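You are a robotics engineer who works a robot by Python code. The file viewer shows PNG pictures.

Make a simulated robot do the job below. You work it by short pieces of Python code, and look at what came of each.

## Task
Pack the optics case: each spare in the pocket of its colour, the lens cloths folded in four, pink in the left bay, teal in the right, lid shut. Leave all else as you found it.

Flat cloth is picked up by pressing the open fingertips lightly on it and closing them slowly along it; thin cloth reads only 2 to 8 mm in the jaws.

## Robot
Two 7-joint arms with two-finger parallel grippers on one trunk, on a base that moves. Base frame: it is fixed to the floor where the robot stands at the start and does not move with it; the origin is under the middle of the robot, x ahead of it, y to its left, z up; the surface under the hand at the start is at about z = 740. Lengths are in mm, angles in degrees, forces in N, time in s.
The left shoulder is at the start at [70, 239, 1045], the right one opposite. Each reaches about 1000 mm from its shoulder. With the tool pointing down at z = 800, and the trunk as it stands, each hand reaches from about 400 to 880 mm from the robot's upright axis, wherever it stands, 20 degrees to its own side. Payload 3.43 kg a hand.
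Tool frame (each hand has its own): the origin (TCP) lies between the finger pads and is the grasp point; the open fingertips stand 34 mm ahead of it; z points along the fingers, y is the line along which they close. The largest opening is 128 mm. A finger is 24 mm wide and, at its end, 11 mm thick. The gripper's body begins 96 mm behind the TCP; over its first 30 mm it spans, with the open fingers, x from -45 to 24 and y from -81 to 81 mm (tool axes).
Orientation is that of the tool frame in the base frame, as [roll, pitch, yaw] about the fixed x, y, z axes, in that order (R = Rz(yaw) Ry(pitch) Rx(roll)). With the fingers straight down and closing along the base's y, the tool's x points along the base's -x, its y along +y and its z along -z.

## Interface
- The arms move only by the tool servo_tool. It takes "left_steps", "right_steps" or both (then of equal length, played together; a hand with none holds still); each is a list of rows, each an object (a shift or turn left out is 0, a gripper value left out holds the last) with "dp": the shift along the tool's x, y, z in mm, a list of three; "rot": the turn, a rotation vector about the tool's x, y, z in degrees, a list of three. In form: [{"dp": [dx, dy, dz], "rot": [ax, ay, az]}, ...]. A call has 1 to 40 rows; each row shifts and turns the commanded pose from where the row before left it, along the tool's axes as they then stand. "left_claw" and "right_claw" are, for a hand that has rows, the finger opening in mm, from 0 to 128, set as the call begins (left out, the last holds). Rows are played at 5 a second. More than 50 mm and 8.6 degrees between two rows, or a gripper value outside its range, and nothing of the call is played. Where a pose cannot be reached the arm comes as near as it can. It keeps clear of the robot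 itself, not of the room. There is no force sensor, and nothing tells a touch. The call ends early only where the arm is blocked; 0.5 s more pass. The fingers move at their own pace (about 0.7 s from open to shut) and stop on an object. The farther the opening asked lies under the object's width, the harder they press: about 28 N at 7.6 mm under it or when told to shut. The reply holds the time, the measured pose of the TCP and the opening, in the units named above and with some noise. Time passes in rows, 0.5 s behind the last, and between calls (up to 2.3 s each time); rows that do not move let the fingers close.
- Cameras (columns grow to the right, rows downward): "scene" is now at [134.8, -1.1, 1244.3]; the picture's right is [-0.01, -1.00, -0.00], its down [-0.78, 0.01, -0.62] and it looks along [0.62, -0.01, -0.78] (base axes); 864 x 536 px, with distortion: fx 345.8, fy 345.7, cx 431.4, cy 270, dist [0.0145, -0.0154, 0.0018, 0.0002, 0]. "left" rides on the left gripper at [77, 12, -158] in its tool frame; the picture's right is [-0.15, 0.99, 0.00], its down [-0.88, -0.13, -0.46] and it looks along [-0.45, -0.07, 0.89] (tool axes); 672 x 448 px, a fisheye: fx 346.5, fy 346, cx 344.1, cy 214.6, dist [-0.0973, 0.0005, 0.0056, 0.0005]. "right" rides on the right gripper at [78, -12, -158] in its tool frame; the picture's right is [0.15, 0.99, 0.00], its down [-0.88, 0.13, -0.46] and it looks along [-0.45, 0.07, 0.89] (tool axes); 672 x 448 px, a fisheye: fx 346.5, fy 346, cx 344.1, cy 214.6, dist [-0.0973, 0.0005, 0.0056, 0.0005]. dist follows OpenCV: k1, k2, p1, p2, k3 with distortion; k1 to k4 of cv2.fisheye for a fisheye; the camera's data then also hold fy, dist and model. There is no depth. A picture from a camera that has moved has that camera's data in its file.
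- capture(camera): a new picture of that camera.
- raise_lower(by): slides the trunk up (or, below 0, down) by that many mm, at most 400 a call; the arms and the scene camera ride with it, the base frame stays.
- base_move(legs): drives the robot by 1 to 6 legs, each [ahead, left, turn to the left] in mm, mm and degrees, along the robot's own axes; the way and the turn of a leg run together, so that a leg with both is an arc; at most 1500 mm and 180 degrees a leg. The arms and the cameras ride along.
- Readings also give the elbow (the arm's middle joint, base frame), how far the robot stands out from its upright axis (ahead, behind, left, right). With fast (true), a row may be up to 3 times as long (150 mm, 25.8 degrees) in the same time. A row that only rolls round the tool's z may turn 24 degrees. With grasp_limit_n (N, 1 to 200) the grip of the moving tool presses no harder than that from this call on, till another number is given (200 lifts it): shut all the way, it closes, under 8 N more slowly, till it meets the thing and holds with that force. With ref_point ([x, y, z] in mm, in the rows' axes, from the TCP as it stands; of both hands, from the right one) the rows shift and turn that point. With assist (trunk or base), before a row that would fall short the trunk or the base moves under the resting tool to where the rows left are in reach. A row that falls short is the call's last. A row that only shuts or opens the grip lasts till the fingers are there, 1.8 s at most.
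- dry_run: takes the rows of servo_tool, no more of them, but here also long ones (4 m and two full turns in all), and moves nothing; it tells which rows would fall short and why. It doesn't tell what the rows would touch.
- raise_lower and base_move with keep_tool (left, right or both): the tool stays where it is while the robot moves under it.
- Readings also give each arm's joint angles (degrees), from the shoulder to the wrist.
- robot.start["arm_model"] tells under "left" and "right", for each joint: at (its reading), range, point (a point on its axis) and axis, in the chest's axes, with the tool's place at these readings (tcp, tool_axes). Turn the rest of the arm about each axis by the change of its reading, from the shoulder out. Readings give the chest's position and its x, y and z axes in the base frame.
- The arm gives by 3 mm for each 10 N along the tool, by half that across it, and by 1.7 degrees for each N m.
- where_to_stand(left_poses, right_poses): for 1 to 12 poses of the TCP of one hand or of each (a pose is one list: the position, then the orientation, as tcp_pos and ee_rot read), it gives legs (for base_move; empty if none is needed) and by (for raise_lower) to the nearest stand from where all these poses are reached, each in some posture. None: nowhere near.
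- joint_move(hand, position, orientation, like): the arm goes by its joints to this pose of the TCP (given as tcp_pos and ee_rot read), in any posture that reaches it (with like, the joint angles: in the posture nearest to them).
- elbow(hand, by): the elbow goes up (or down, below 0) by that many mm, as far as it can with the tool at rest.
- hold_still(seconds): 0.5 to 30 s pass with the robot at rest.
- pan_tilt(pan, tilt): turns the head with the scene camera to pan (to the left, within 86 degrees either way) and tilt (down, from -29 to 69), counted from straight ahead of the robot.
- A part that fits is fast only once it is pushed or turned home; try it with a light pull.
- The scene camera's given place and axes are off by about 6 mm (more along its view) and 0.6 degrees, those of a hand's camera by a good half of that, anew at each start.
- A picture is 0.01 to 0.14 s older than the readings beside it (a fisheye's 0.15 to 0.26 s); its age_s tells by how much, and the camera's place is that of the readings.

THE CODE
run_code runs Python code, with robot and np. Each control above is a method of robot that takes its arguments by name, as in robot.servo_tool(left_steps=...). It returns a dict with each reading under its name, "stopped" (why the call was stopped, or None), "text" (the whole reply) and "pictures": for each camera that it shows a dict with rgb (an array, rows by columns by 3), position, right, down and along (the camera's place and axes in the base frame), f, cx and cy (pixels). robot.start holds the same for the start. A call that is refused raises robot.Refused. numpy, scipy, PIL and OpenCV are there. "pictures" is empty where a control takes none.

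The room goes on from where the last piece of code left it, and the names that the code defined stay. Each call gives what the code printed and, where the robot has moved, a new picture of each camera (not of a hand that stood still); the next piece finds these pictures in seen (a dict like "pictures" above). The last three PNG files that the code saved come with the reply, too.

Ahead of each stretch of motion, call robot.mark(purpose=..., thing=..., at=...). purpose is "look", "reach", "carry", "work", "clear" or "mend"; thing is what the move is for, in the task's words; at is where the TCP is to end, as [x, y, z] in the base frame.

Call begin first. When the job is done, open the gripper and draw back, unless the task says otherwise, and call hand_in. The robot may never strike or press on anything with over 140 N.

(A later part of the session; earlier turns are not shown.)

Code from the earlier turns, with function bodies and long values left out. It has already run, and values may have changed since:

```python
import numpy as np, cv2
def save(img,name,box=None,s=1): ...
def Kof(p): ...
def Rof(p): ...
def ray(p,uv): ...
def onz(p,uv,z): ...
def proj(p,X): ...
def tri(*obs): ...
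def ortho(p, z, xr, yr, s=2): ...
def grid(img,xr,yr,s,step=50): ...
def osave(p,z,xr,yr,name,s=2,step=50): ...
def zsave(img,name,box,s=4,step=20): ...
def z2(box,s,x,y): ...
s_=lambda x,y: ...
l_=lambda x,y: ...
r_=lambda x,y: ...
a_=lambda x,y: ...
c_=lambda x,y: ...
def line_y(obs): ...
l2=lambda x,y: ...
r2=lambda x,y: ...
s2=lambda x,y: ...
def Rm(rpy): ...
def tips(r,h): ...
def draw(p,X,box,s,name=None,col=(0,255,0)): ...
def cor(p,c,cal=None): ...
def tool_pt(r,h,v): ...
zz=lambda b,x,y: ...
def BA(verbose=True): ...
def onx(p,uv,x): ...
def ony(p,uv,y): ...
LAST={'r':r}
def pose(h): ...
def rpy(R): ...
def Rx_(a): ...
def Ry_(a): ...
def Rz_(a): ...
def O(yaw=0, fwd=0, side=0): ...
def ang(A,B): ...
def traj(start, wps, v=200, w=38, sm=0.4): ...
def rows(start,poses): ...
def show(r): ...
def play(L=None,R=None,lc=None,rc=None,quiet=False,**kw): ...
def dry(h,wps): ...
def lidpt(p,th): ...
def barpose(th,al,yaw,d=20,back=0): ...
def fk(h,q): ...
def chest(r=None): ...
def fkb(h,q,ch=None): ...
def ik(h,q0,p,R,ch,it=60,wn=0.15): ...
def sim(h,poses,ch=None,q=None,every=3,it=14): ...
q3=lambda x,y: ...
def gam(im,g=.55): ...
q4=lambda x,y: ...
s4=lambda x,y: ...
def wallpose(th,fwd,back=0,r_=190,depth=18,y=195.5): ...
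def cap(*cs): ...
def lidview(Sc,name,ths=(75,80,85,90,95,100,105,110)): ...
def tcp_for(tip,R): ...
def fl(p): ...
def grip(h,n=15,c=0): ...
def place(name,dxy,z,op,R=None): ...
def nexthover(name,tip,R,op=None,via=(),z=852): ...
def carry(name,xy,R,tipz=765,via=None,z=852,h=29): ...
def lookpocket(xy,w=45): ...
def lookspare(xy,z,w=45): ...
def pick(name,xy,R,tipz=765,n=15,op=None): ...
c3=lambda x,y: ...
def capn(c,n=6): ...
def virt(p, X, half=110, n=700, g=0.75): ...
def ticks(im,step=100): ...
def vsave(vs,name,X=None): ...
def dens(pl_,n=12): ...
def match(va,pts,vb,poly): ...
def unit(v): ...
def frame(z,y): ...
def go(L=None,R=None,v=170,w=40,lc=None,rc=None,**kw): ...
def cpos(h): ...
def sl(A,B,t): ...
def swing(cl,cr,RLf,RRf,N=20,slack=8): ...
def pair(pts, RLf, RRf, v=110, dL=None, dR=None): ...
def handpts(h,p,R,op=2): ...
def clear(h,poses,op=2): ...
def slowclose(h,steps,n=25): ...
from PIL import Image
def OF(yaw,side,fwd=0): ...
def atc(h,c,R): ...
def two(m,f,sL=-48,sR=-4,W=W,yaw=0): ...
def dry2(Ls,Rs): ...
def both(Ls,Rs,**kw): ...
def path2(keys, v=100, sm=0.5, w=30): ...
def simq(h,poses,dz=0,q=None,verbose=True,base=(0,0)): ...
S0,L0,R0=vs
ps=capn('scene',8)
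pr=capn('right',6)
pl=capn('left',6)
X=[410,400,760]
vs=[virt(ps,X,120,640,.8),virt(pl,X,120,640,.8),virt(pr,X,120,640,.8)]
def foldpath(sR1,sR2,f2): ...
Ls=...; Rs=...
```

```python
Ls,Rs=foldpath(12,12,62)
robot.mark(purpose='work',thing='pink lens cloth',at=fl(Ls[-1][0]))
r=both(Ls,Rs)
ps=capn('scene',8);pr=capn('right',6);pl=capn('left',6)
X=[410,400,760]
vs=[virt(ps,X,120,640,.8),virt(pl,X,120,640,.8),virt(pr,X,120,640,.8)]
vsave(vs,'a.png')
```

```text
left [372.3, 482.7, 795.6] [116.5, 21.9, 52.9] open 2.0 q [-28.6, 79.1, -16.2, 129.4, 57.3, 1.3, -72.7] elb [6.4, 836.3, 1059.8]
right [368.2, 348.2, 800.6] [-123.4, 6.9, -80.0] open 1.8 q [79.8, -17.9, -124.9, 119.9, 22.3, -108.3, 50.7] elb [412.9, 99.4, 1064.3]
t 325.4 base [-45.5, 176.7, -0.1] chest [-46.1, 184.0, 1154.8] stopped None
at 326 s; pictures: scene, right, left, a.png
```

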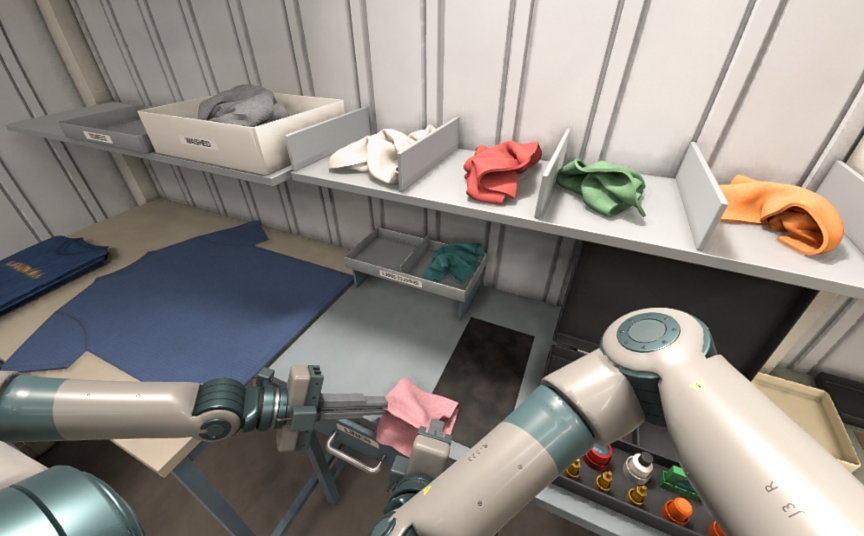

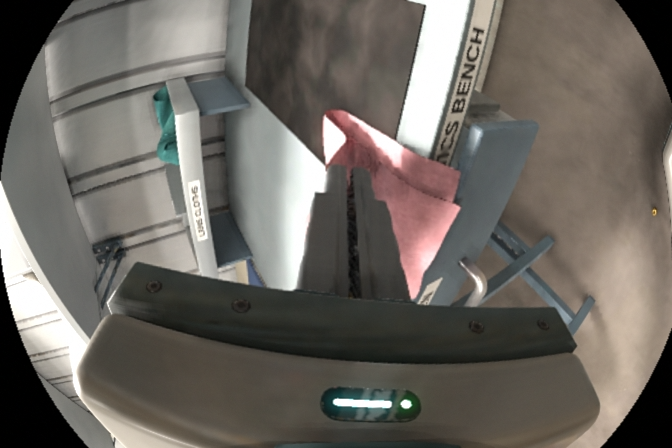

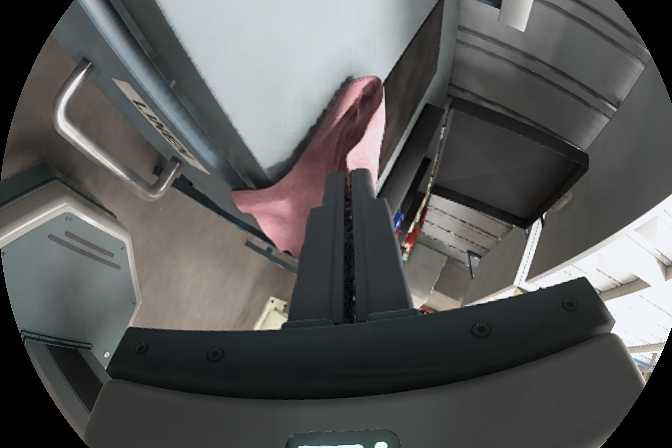

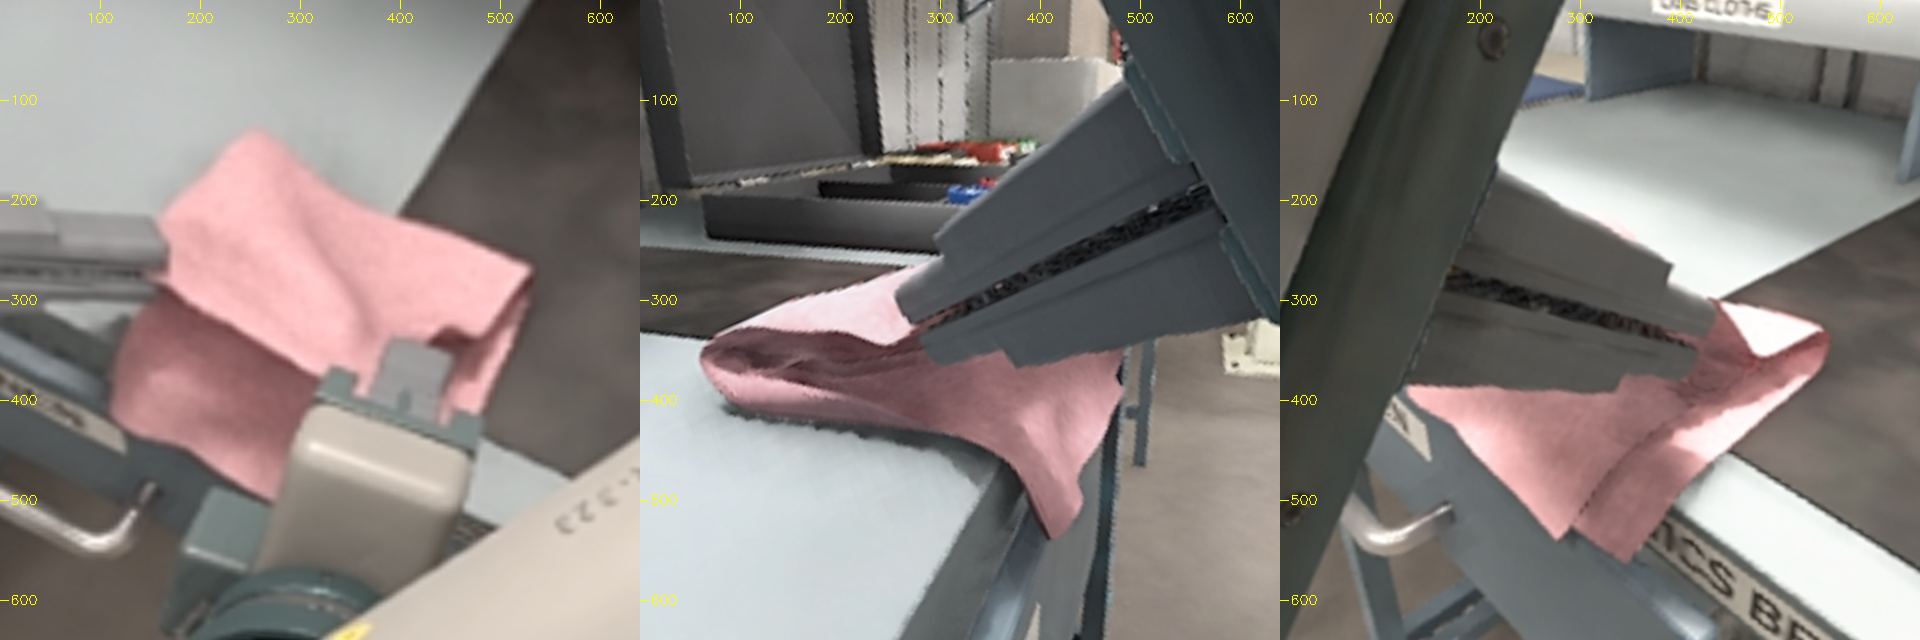

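```python
S0,L0,R0=vs
print('fold end',tri((S0,(112,418)),(L0,(413,540)),(R0,(127,388))))
print('spine left',tri((S0,(255,128)),(L0,(60,355))))
print('spine right',tri((S0,(533,268)),(R0,(548,337))))
for x in(345,350,355): print(x,'T',onx(R0,(279,541),x),'B',onx(R0,(343,561),x))
print('T',tri((R0,(279,541)),(L0,(482,385))))
print(cpos('left'),cpos('right'))
print('edge',onz(L0,(368,462),740),onz(R0,(425,452),740))
```

```text
fold end (array([358.3, 464.2, 717.5]), [3.2, 1.8, 1.9])
spine left (array([476.2, 464.4, 760.5]), [0.1, 0.1])
spine right (array([472.1, 340.3, 753.7]), [0.1, 0.1])
345 T [345.  346.8 734.6] B [345.  320.7 748.8]
350 T [350.  353.3 725.5] B [350.  325.7 740.5]
355 T [355.  359.8 716.4] B [355.  330.6 732.3]
T (array([352.1, 355. , 723.3]), [0.8, 0.8])
[377.3 458.2 792.1] [377.9 341.5 794.1]
edge [374.  464.5 740. ] [400.6 339.4 740. ]
at 326 s; pictures: none, as the robot has not moved
```

```python
Ls,Rs=path2([([358,400.5,774],62,-42,12,None,[0,60.5,0])],v=45,sm=.4)
robot.mark(purpose='work',thing='pink lens cloth',at=fl(Ls[-1][0]))
r=both(Ls,Rs,quiet=True)
robot.mark(purpose='clear',thing='pink lens cloth',at=fl(Ls[-1][0]-45*Ls[-1][1][:,2]))
r=play(L=[Ls[-1]]*2,R=[Rs[-1]]*2,lc=14,rc=14,quiet=True)
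pL,RL=Ls[-1];pR,RR=Rs[-1]
RL2=OF(-90,-34,68);RR2=OF(90,20,66)
L2=traj(pose('left'),[(pL-22*RL[:,2]+[0,0,-4],RL),(tcp_for([316,478,772],RL2),RL2)],v=55)
R2=traj(pose('right'),[(pR-26*RR[:,2]+[0,0,-6],RR),(tcp_for([318,338,770],RR2),RR2)],v=55)
n=max(len(L2),len(R2));L2+= [L2[-1]]*(n-len(L2));R2+=[R2[-1]]*(n-len(R2))
r=both(L2,R2)
ps=capn('scene',8);pr=capn('right',6);pl=capn('left',6)
X=[390,400,750]
vs=[virt(ps,X,110,640,.8),virt(pl,X,110,640,.8),virt(pr,X,110,640,.8)]
vsave(vs,'a.png')
```

```text
NOT RUN right hand would fall short: row 3, 4, 5, 6, 7 (row 3: joint 2, 6 at its end (1 is at the shoulder); short by 13.0 mm and 0.0 degrees; another posture of the arm reaches the last pose; with assist the robot looks for a place from which the rows are in reach)
at 329 s; pictures: scene, right, left, a.png
```

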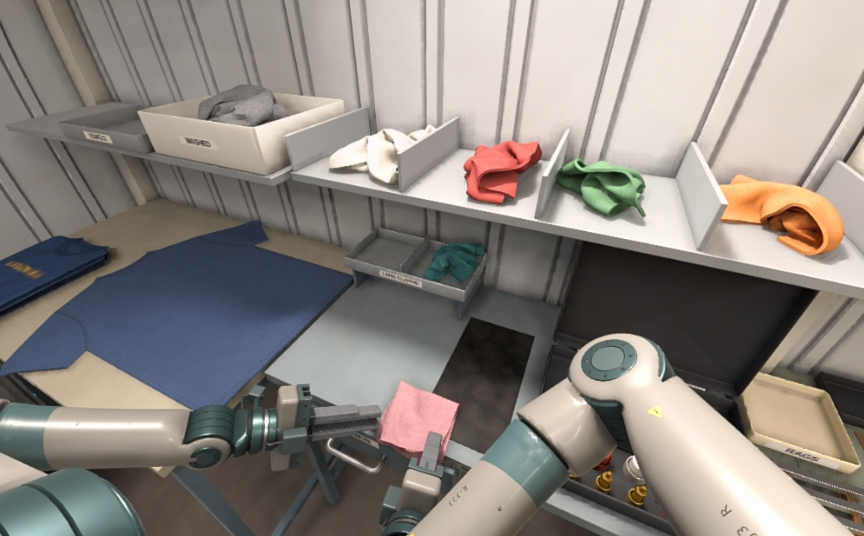

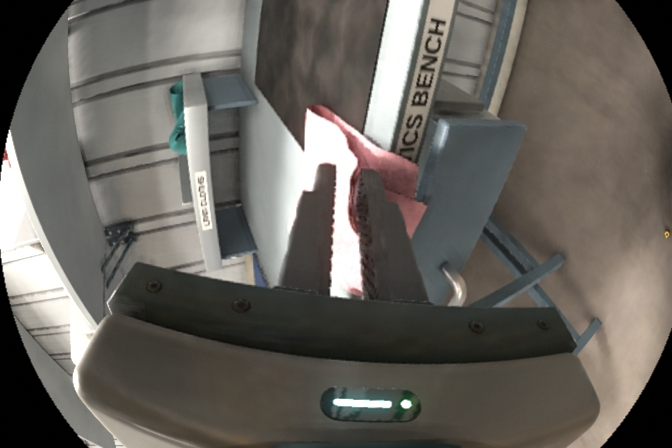

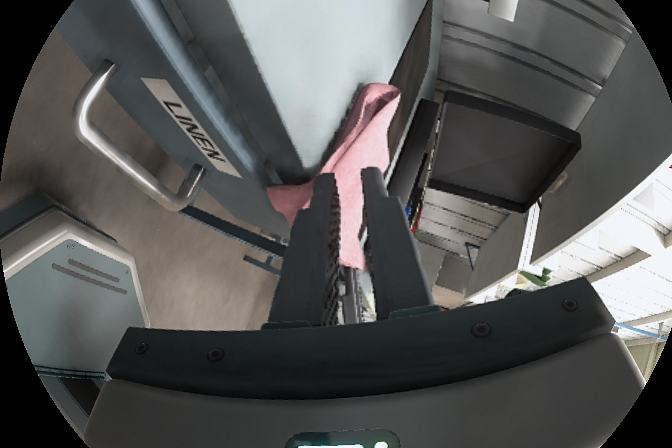

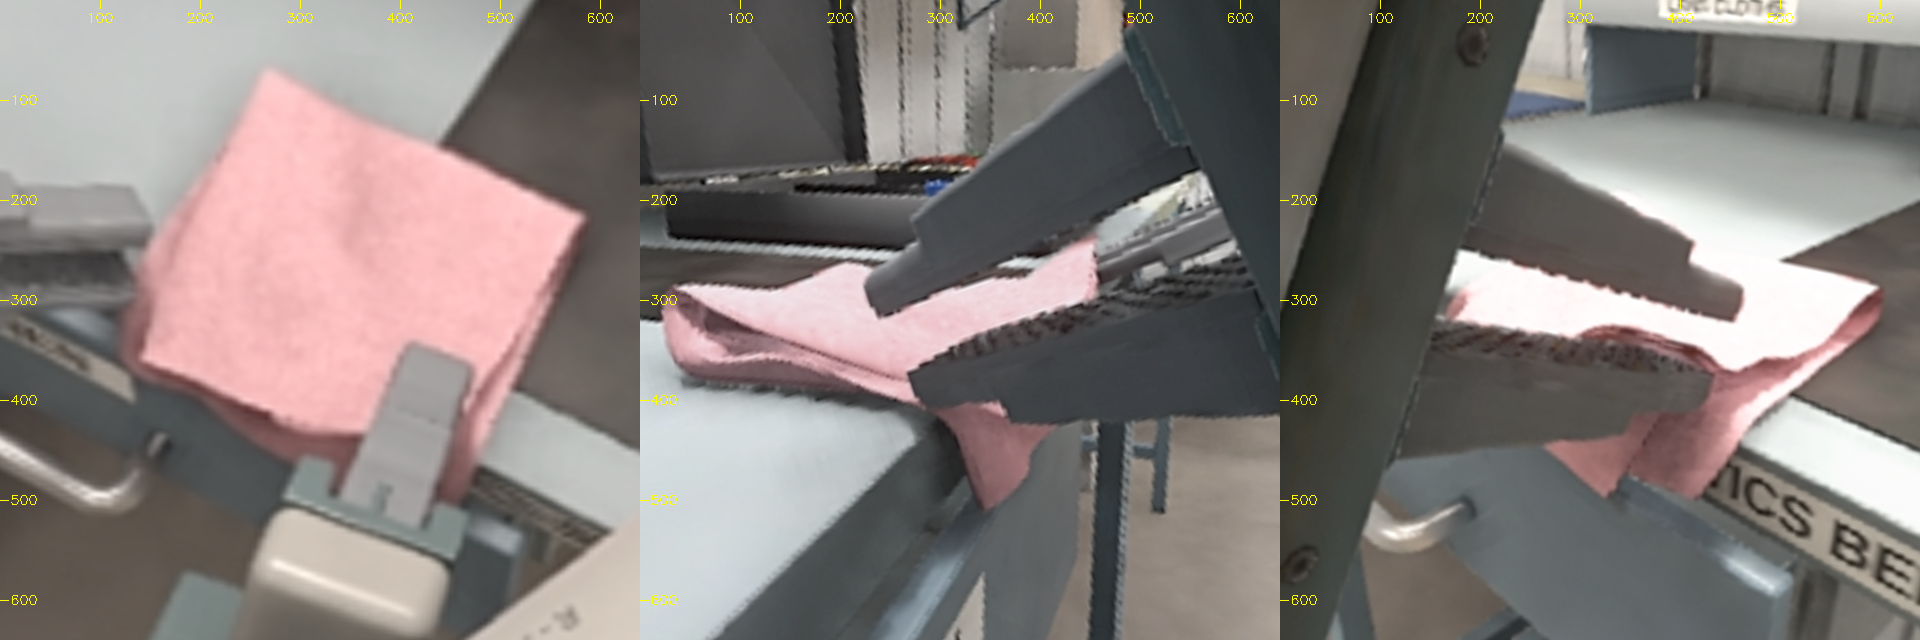

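```python
show(LAST['r'])
S0,L0,R0=vs
print('head left corner',tri((S0,(142,358)),(L0,(300,385))),'tail fold end',tri((S0,(122,345)),(L0,(347,508))))
print('spine L',tri((S0,(268,70)),(L0,(24,300))),'spine R',tri((S0,(585,217)),(R0,(603,292))))
for y in(353,356): print('T',ony(R0,(327,497),y))
for y in(328,331): print('B',ony(R0,(415,497),y))
for sR in(22,28,35):
  for f in(70,80):
    pR,RR=pose('right')
    A=OF(90,sR,64);B=OF(90,sR,f)
    wp=[(tcp_for([345,345,764],sl(RR,A,.6)),sl(RR,A,.6)),(tcp_for([325,342,762],A),A),(tcp_for([330,350,735],B),B),(tcp_for([366,368,736],B),B),(tcp_for([366,368,750],B),B)]
    tr=traj(pose('right'),wp,v=60)
    print(sR,f,robot.dry_run(right_steps=rows(pose('right'),tr))['text'][:170])
```

```text
left [354.9, 489.5, 777.1] [111.8, 18.0, 51.6] open 14.1 q [-35.0, 75.9, -14.9, 127.1, 53.3, 8.3, -78.4] elb [-10.5, 835.7, 1046.5]
right [347.6, 345.5, 779.4] [-117.3, 5.6, -79.5] open 14.0 q [74.9, -21.7, -131.2, 117.6, 17.0, -115.5, 52.6] elb [392.9, 121.1, 1035.6]
t 328.8 base [-45.5, 176.7, -0.1] chest [-45.6, 183.9, 1155.0] stopped None
head left corner (array([365.1, 453. , 740.3]), [13.0, 13.0]) tail fold end (array([360.6, 465.6, 717.2]), [1.0, 1.0])
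spine L (array([461.7, 462. , 765.3]), [0.9, 0.9]) spine R (array([468.8, 337.8, 755.9]), [0.2, 0.2])
T [346.6 353.  725.3]
T [349.7 356.  721.9]
B [353.6 328.  735.6]
B [357.7 331.  731.6]
22 70 right hand would fall short: row 3, 5, 7 (row 3: joint 2, 6 at its end (1 is at the shoulder); short by 7.0 mm and 1.0 degrees; another posture of the arm reaches the las
22 80 right hand would fall short: row 3, 5, 6, 7, 8, 9 (row 3: joint 2, 6 at its end (1 is at the shoulder); short by 7.0 mm and 1.0 degrees; another posture of the arm reache
28 70 right hand would fall short: row 7 (row 7: joint 2, 6 at its end (1 is at the shoulder); short by 10.0 mm and 2.0 degrees; another posture of the arm reaches the last pos
28 80 right hand would fall short: row 6, 7, 8 (row 6: joint 2, 6 at its end (1 is at the shoulder); short by 9.0 mm and 4.0 degrees; another posture of the arm reaches the las
35 70 every row is in reach
35 80 every row is in reach
at 329 s; pictures: scene
```

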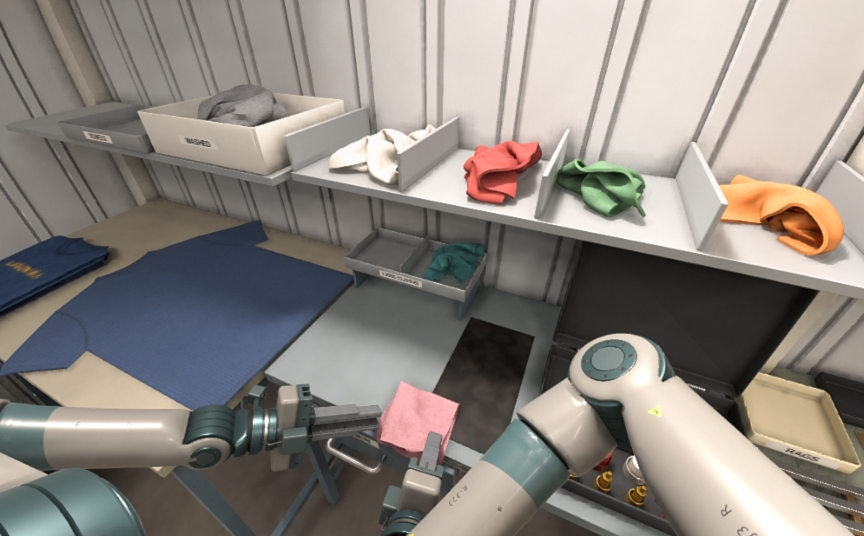

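```python
pR,RR=pose('right')
A=OF(90,20,68);B=OF(90,20,85)
seqR=[(pR,RR),(tcp_for([325,345,762],A),A),(tcp_for([330,355,715],B),B),(tcp_for([366,368,745],B),B),(tcp_for([440,368,900],OF(90,20,45)),OF(90,20,45)),(tcp_for([630,78,890],OF(90,15,42)),OF(90,15,42)),(tcp_for([555,78,775],OF(90,15,45)),OF(90,15,45))]
for dz in(100,200):
    print('dz',dz);simq('right',seqR,dz)
# self-motion
q=np.array(LAST['r']['right_joint angles']);ch=chest();c,C=ch
for k in range(14):
    x,Rr,pts,ax=fk('right',q);J=np.r_[np.cross(ax,x-pts).T,200*ax.T];n=np.linalg.svd(J)[2][-1]
    Je=np.cross(ax[:3],pts[3]-pts[:3]).T;v=Je@n[:3]
    if k==0: n*=-np.sign(v[2])
    else: n*=np.sign(n@n0)
    n0=n;q=q+np.degrees(n)*.2;q,e,a,P=ik('right',q,pR,RR,ch,it=10,wn=0);print(q.round(),round(e),P[3].round())
```

```text
dz 100
r [348. 346. 779.] q [ 22.   2. -94. 104. -40. -90.  -5.] err 0 0 elb [178. -38. 857.] wr [143. 297. 887.]
r [295. 333. 774.] q [  5.   8. -85. 108. -58. -70. -12.] err 0 0 elb [ 60. -83. 829.] wr [ 90. 253. 857.]
r [298. 343. 718.] q [  1.   5. -83.  85. -88. -62.  10.] err 0 0 elb [ 33. -60. 827.] wr [ 77. 263. 737.]
r [334. 356. 748.] q [  2.   3. -78.  88. -85. -58.   4.] err 0 0 elb [ 42. -49. 827.] wr [113. 276. 767.]
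r [417. 356. 923.] q [ 18.  -9. -59. 120. -15. -95. -42.] err 0 0 elb [165.  35. 862.] wr [ 261.  276. 1079.]
r [608.  69. 914.] q [ 44.  34. -57. 115.  28. -73. -31.] err 0 0 elb [ 290. -276. 1006.] wr [ 456.    8. 1084.]
r [532.  69. 798.] q [ 29.  37. -62. 117.   8. -63. -24.] err 0 0 elb [ 209. -289.  949.] wr [371.   8. 959.]
dz 200
r [348. 346. 779.] q [  6.   1. -78.  88. -55. -66.  -4.] err 0 0 elb [ 69. -30. 930.] wr [143. 297. 887.]
r [295. 333. 774.] q [  0.   6. -79.  90. -68. -58.   2.] err 0 0 elb [ 26. -72. 927.] wr [ 90. 253. 857.]
r [298. 343. 718.] q [  2.  -1. -84.  59. -97. -64.  32.] err 0 0 elb [ 40. -13. 929.] wr [ 77. 263. 737.]
r [334. 356. 748.] q [  4.  -1. -82.  65. -94. -60.  26.] err 0 0 elb [ 57. -15. 930.] wr [113. 276. 767.]
r [417. 356. 923.] q [ 15.  -2. -63. 111. -16. -80. -34.] err 0 0 elb [143. -13. 947.] wr [ 261.  276. 1079.]
r [608.  69. 914.] q [ 33.  30. -53. 106.  20. -64. -38.] err 0 0 elb [ 242. -251. 1045.] wr [ 456.    8. 1084.]
r [532.  69. 798.] q [ 18.  30. -55. 103.   2. -50. -32.] err 0 0 elb [ 154. -249.  997.] wr [371.   8. 959.]
[  71.  -18. -128.  117.   12. -115.   46.] 4 [ 391.  101. 1008.]
[  67.  -15. -125.  117.    7. -115.   39.] 8 [387.  82. 981.]
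[  63.  -12. -122.  117.    1. -115.   32.] 10 [378.  62. 952.]
[  57.  -10. -118.  117.   -6. -115.   24.] 8 [364.  43. 919.]
[  52.   -7. -113.  117.  -12. -115.   16.] 4 [345.  25. 888.]
[  47.   -5. -109.  117.  -18. -114.    9.] 0 [323.  12. 860.]
[  42.   -4. -105.  117.  -23. -112.    2.] 0 [297.   1. 834.]
[  36.   -2. -100.  117.  -28. -109.   -4.] 0 [268.  -8. 809.]
[  31.   -2.  -95.  117.  -33. -105.  -11.] 0 [235. -13. 787.]
[  25.   -1.  -90.  117.  -37. -101.  -17.] 0 [199. -15. 768.]
[ 19.  -2. -85. 117. -41. -96. -23.] 0 [161. -13. 753.]
[ 13.  -2. -80. 117. -44. -91. -28.] 0 [120.  -7. 741.]
[  7.  -4. -75. 117. -47. -86. -34.] 0 [ 79.   2. 735.]
[  1.  -6. -70. 117. -50. -80. -39.] 0 [ 37.  15. 733.]
at 329 s; pictures: none, as the robot has not moved
```

```python
pR,RR=pose('right');pL,RL=pose('left')
A=OF(90,35,64);B=OF(90,35,80)
wR=[(tcp_for([346,344,762],sl(RR,A,.6)),sl(RR,A,.6)),(tcp_for([325,340,760],A),A),(tcp_for([328,345,740],B),B)]
BL=OF(-90,-28,80)
wL=[(pL-30*RL[:,2]+[0,0,-3],sl(RL,BL,.3)),(tcp_for([328,462,742],BL),BL)]
R2=traj(pose('right'),wR,v=55);L2=traj(pose('left'),wL,v=45)
n=max(len(L2),len(R2));L2+= [L2[-1]]*(n-len(L2));R2+=[R2[-1]]*(n-len(R2))
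print(n,dry2(L2,R2))
robot.mark(purpose='clear',thing='pink lens cloth',at=fl(R2[-1][0]))
r=both(L2[:6],R2[:6],quiet=True)
if r: 
    robot.mark(purpose='reach',thing='pink lens cloth',at=fl(R2[-1][0]))
    r=both(L2[6:],R2[6:],lc=54,rc=54)
ps=capn('scene',8);pr=capn('right',6);pl=capn('left',6)
X=[365,400,738]
vs=[virt(ps,X,100,640,.8),virt(pl,X,70,640,.8),virt(pr,X,70,640,.8)]
vsave(vs,'a.png')
```

```text
13 every row is in reach
left [298.7, 476.5, 747.4] [99.0, 4.5, 62.2] open 54.0 q [-48.2, 47.5, -5.5, 126.6, 42.6, 12.7, -100.6] elb [-171.8, 732.6, 936.2]
right [301.4, 325.0, 744.7] [-98.1, 5.6, -55.7] open 54.1 q [57.3, -6.4, -141.5, 117.4, -37.7, -109.1, 27.6] elb [363.3, 7.3, 905.9]
t 332.4 base [-45.5, 176.7, -0.1] chest [-45.5, 183.0, 1154.8] stopped None
at 332 s; pictures: scene, right, left, a.png
```

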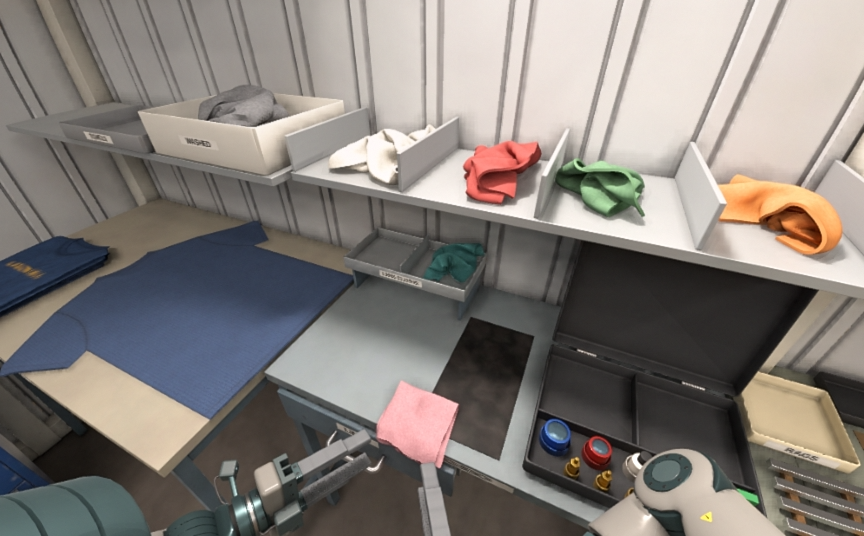

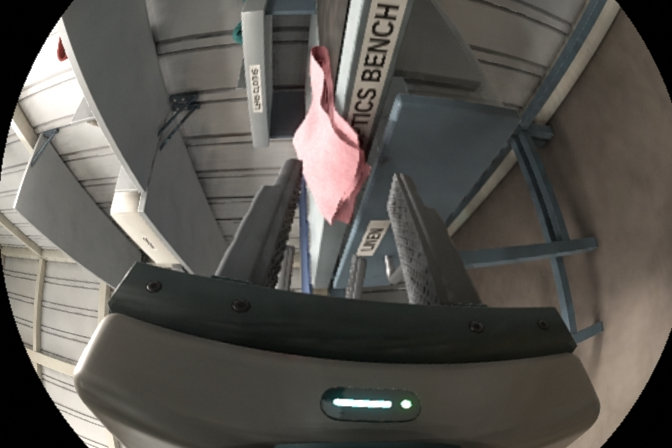

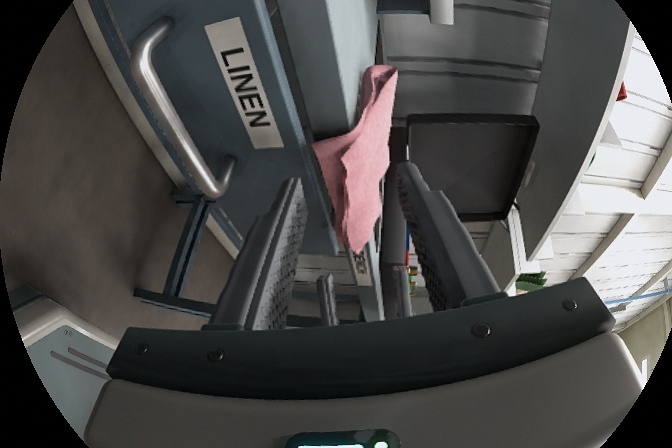

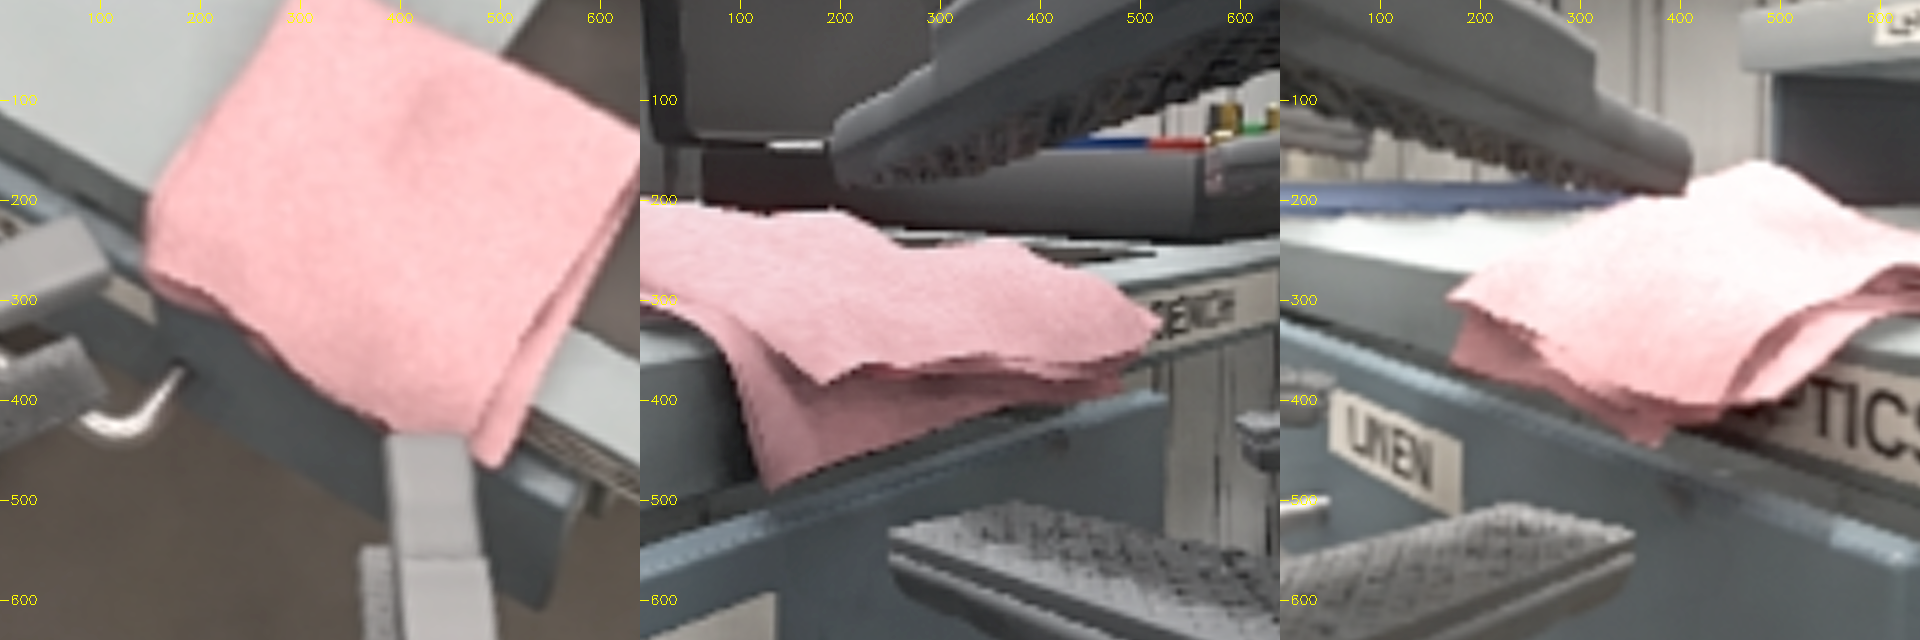

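```python
S0,L0,R0=vs
print('tail fold end',tri((L0,(131,491)),(R0,(170,367))))
print('head fold end',tri((L0,(181,386)),(R0,(168,298))))
print('L2 corner',tri((L0,(482,392)),(R0,(376,446))))
print('L4 corner',tri((L0,(523,322)),(R0,(440,408))),tri((L0,(523,322)),(R0,(425,402))))
print('L1 corner',tri((S0,(497,467)),(R0,(485,402))))
print('drawer corner',tri((S0,(562,497)),(L0,(522,398))), 'drawer top front',onx(L0,(100,528),363),onx(R0,(330,460),363))
for h in('left','right'):
    p,R=pose(h);print(h,handpts(h,p,R,54)['tip'].round(0).tolist())
xr,yr=(320,500),(290,510)
Image.fromarray(gam(grid(ortho(ps,748,xr,yr,4),xr,yr,4),.9)).save('b.png')
```

```text
tail fold end (array([359.1, 464.5, 717.2]), [1.9, 1.9])
head fold end (array([354.7, 455.9, 735.8]), [2.4, 2.4])
L2 corner (array([349.1, 357. , 718.6]), [1.7, 1.7])
L4 corner (array([348.5, 336.3, 731.3]), [0.3, 0.3]) (array([347.2, 338.9, 731.9]), [0.1, 0.1])
L1 corner (array([352.6, 329.1, 732.9]), [0.3, 0.3])
drawer corner (array([363.8, 309.8, 706.5]), [1.7, 1.7]) drawer top front [363.  467.8 708.6] [363.  392.9 708.4]
left [[318.0, 450.0, 716.0], [316.0, 450.0, 707.0], [327.0, 450.0, 770.0], [329.0, 450.0, 779.0], [329.0, 471.0, 715.0], [327.0, 471.0, 705.0], [339.0, 471.0, 768.0], [340.0, 471.0, 778.0]]
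right [[327.0, 354.0, 768.0], [329.0, 354.0, 778.0], [318.0, 354.0, 715.0], [316.0, 354.0, 705.0], [340.0, 334.0, 765.0], [342.0, 334.0, 775.0], [331.0, 335.0, 712.0], [329.0, 335.0, 702.0]]
at 332 s; pictures: b.png
```

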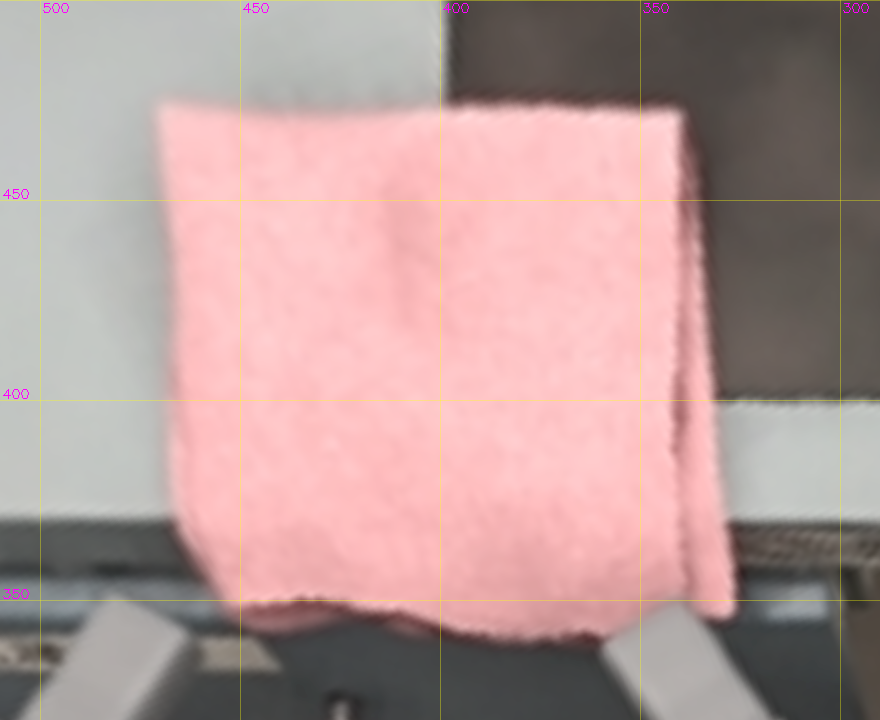

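```python
B=OF(90,35,80)
w1=[(tcp_for([359,379,740],B),B)]
w2=[(tcp_for([359,379,748],B),B),(tcp_for([361,379,755],B),B)]
print(dry('right',w1+w2+[(tcp_for([365,379,750],B),B)])['text'])
robot.mark(purpose='reach',thing='pink lens cloth',at=fl(tcp_for([365,379,750],B)))
r=go(R=w1,v=45)
pr=capn('right',6);pl=capn('left',6)
X=[358,385,730]
vsave([virt(pl,X,50,640,.8),virt(pr,X,50,640,.8)],'a.png')
```

```text
every row is in reach
left [298.7, 476.4, 747.4] [99.0, 4.6, 62.1] open 54.0 q [-48.2, 47.6, -5.6, 126.6, 42.6, 12.8, -100.5] elb [-171.9, 736.6, 935.5]
right [332.9, 359.0, 743.3] [-98.4, 5.6, -55.2] open 54.1 q [51.0, 0.0, -127.8, 112.5, -41.9, -94.3, 18.0] elb [342.6, -36.0, 870.4]
t 334.4 base [-45.5, 176.7, -0.1] chest [-45.3, 183.0, 1154.8] stopped None
at 334 s; pictures: scene, right, a.png
```

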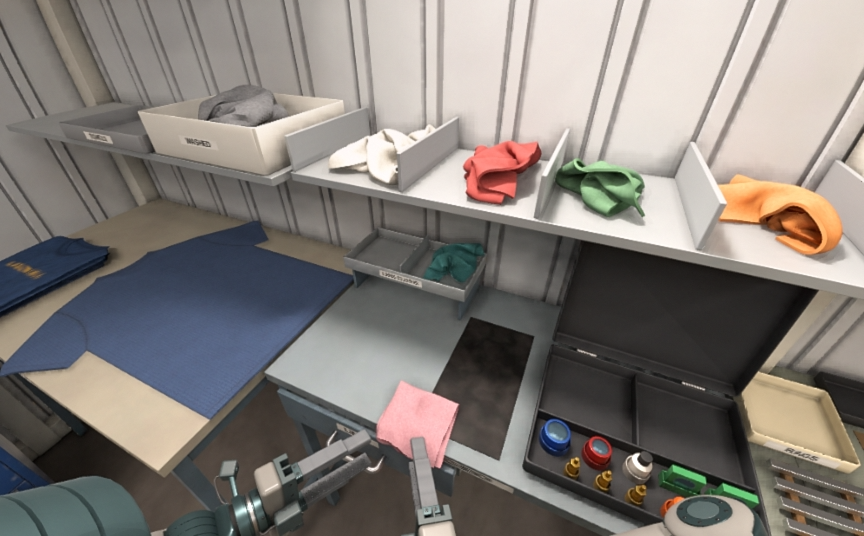

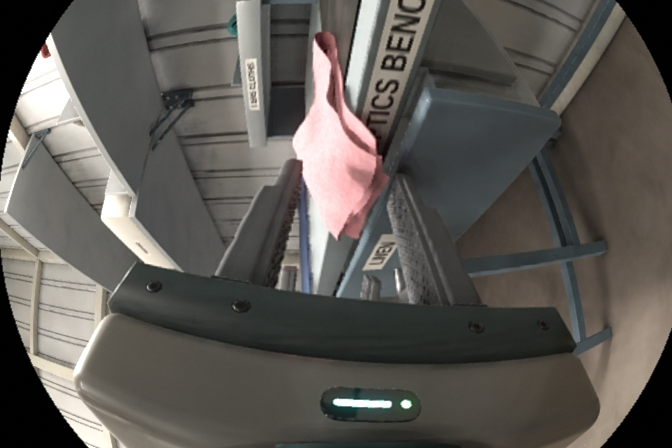

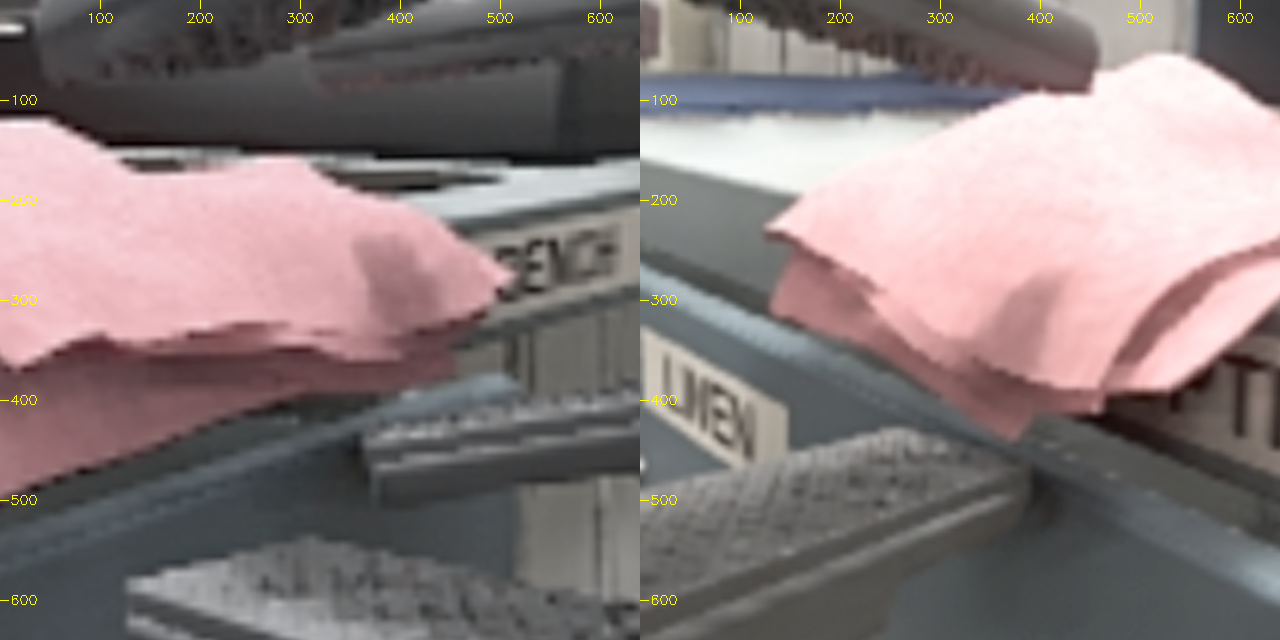

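```python
B=OF(90,35,80)
P=lambda t:(tcp_for(t,B),B)
r=play(R=[P([359.5,380,744]),P([360,380,749]),P([360,380,754]),P([361,380,758])],quiet=True)
r=play(R=[P([364,380,755]),P([365,380,752])],rc=24,quiet=True)
r=play(R=[P([365,380,750])],rc=0,grasp_limit_n=25,quiet=True)
robot.mark(purpose='carry',thing='pink lens cloth',at=fl(P([366,380,772])[0]))
r=go(R=[P([366,380,772])],v=40)
pr=capn('right',6);pl=capn('left',6);ps=capn('scene',8)
X=[360,420,745]
vs=[virt(ps,X,100,640,.8),virt(pl,X,60,640,.8),virt(pr,X,70,640,.8)]
vsave(vs,'a.png')
```

```text
left [298.7, 476.4, 747.5] [99.1, 4.5, 62.1] open 54.0 q [-48.2, 47.6, -5.6, 126.7, 42.6, 12.8, -100.5] elb [-171.9, 736.6, 935.5]
right [339.4, 360.3, 776.3] [-98.0, 5.4, -55.3] open 2.5 q [50.9, 1.8, -122.9, 116.7, -41.6, -93.3, 12.2] elb [340.7, -43.9, 870.8]
t 338.5 base [-45.5, 176.7, -0.1] chest [-46.0, 182.5, 1155.6] stopped None
at 339 s; pictures: scene, right, a.png
```

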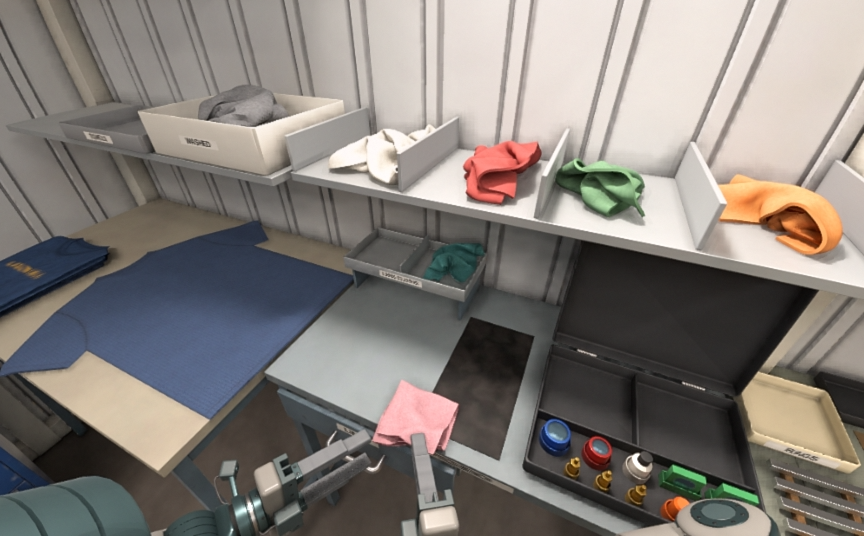

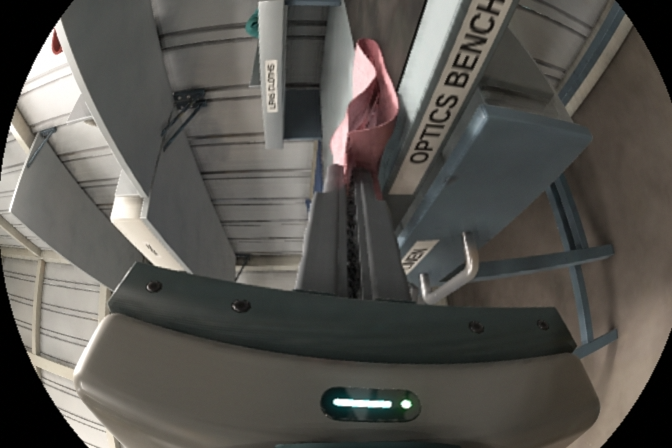

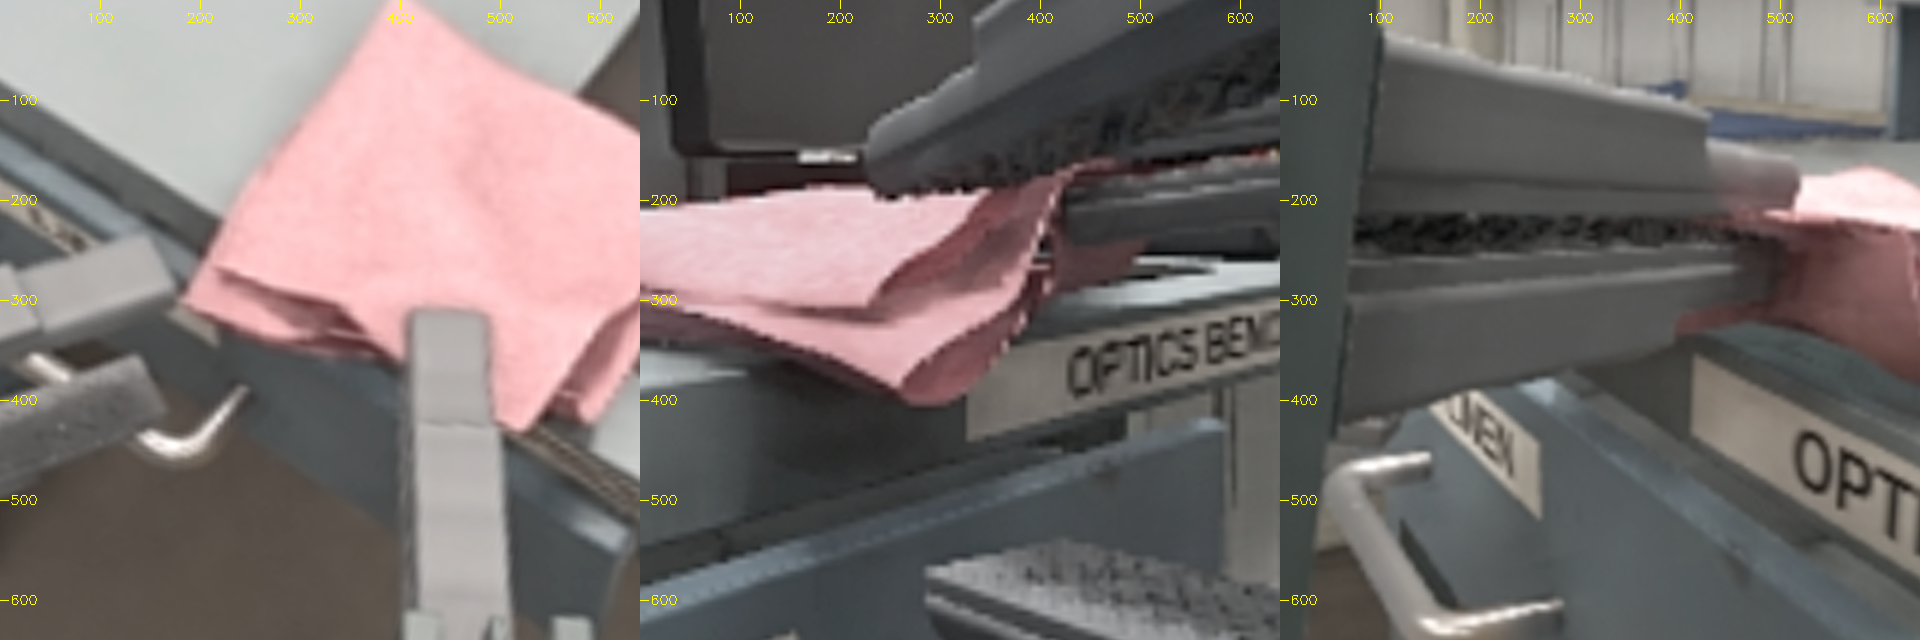

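```python
S0,L0,R0=vs
a=tri((S0,(184,303)),(L0,(262,392)));b=tri((S0,(217,270)),(L0,(226,305)));print(a,b)
BL=OF(-90,-28,80)
PL=lambda t:(tcp_for(t,BL),BL)
tip=np.array([366,445,750.])
print(handpts('left',*PL(tip),54)['tip'].round().tolist())
robot.mark(purpose='reach',thing='pink lens cloth',at=fl(PL(tip)[0]))
if abs(a[0][2]-735)<10 and abs(a[0][0]-345)<8:
    r=go(L=[PL(tip)],v=45)
    r=play(L=[PL(tip+[0,0,3])],lc=24,quiet=True)
    r=play(L=[PL(tip+[0,0,3])],lc=0,grasp_limit_n=25)
pr=capn('right',6);pl=capn('left',6);ps=capn('scene',8)
X=[380,410,752]
vs=[virt(ps,X,100,640,.8),virt(pl,X,80,640,.8),virt(pr,X,80,640,.8)]
vsave(vs,'a.png')
```

```text
(array([341.4, 459.5, 739.5]), [1.2, 1.2]) (array([352.7, 454.3, 751.6]), [0.4, 0.4])
[[356.0, 434.0, 724.0], [354.0, 434.0, 715.0], [365.0, 434.0, 778.0], [367.0, 434.0, 787.0], [367.0, 456.0, 722.0], [365.0, 456.0, 713.0], [376.0, 456.0, 776.0], [378.0, 456.0, 785.0]]
left [336.0, 461.1, 754.8] [98.7, 4.9, 62.7] open 54.0 q [-41.1, 43.6, -5.8, 127.3, 42.8, 4.9, -100.2] elb [-155.5, 712.9, 899.0]
right [339.4, 360.3, 776.1] [-98.0, 5.4, -55.3] open 2.5 q [50.9, 1.8, -122.9, 116.7, -41.6, -93.3, 12.2] elb [340.7, -43.9, 870.8]
t 340.3 base [-45.5, 176.7, -0.1] chest [-45.8, 182.4, 1155.6] stopped None
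left [337.0, 460.3, 758.9] [98.8, 4.8, 62.2] open 3.1 q [-41.5, 44.3, -5.4, 127.8, 42.8, 4.8, -99.8] elb [-157.9, 718.4, 900.8]
right [339.3, 360.3, 776.1] [-98.0, 5.4, -55.3] open 2.5 q [50.9, 1.8, -122.9, 116.7, -41.6, -93.3, 12.2] elb [340.7, -43.9, 870.8]
t 342.2 base [-45.5, 176.7, -0.1] chest [-46.0, 182.3, 1155.6] stopped None
at 342 s; pictures: scene, left, a.png
```

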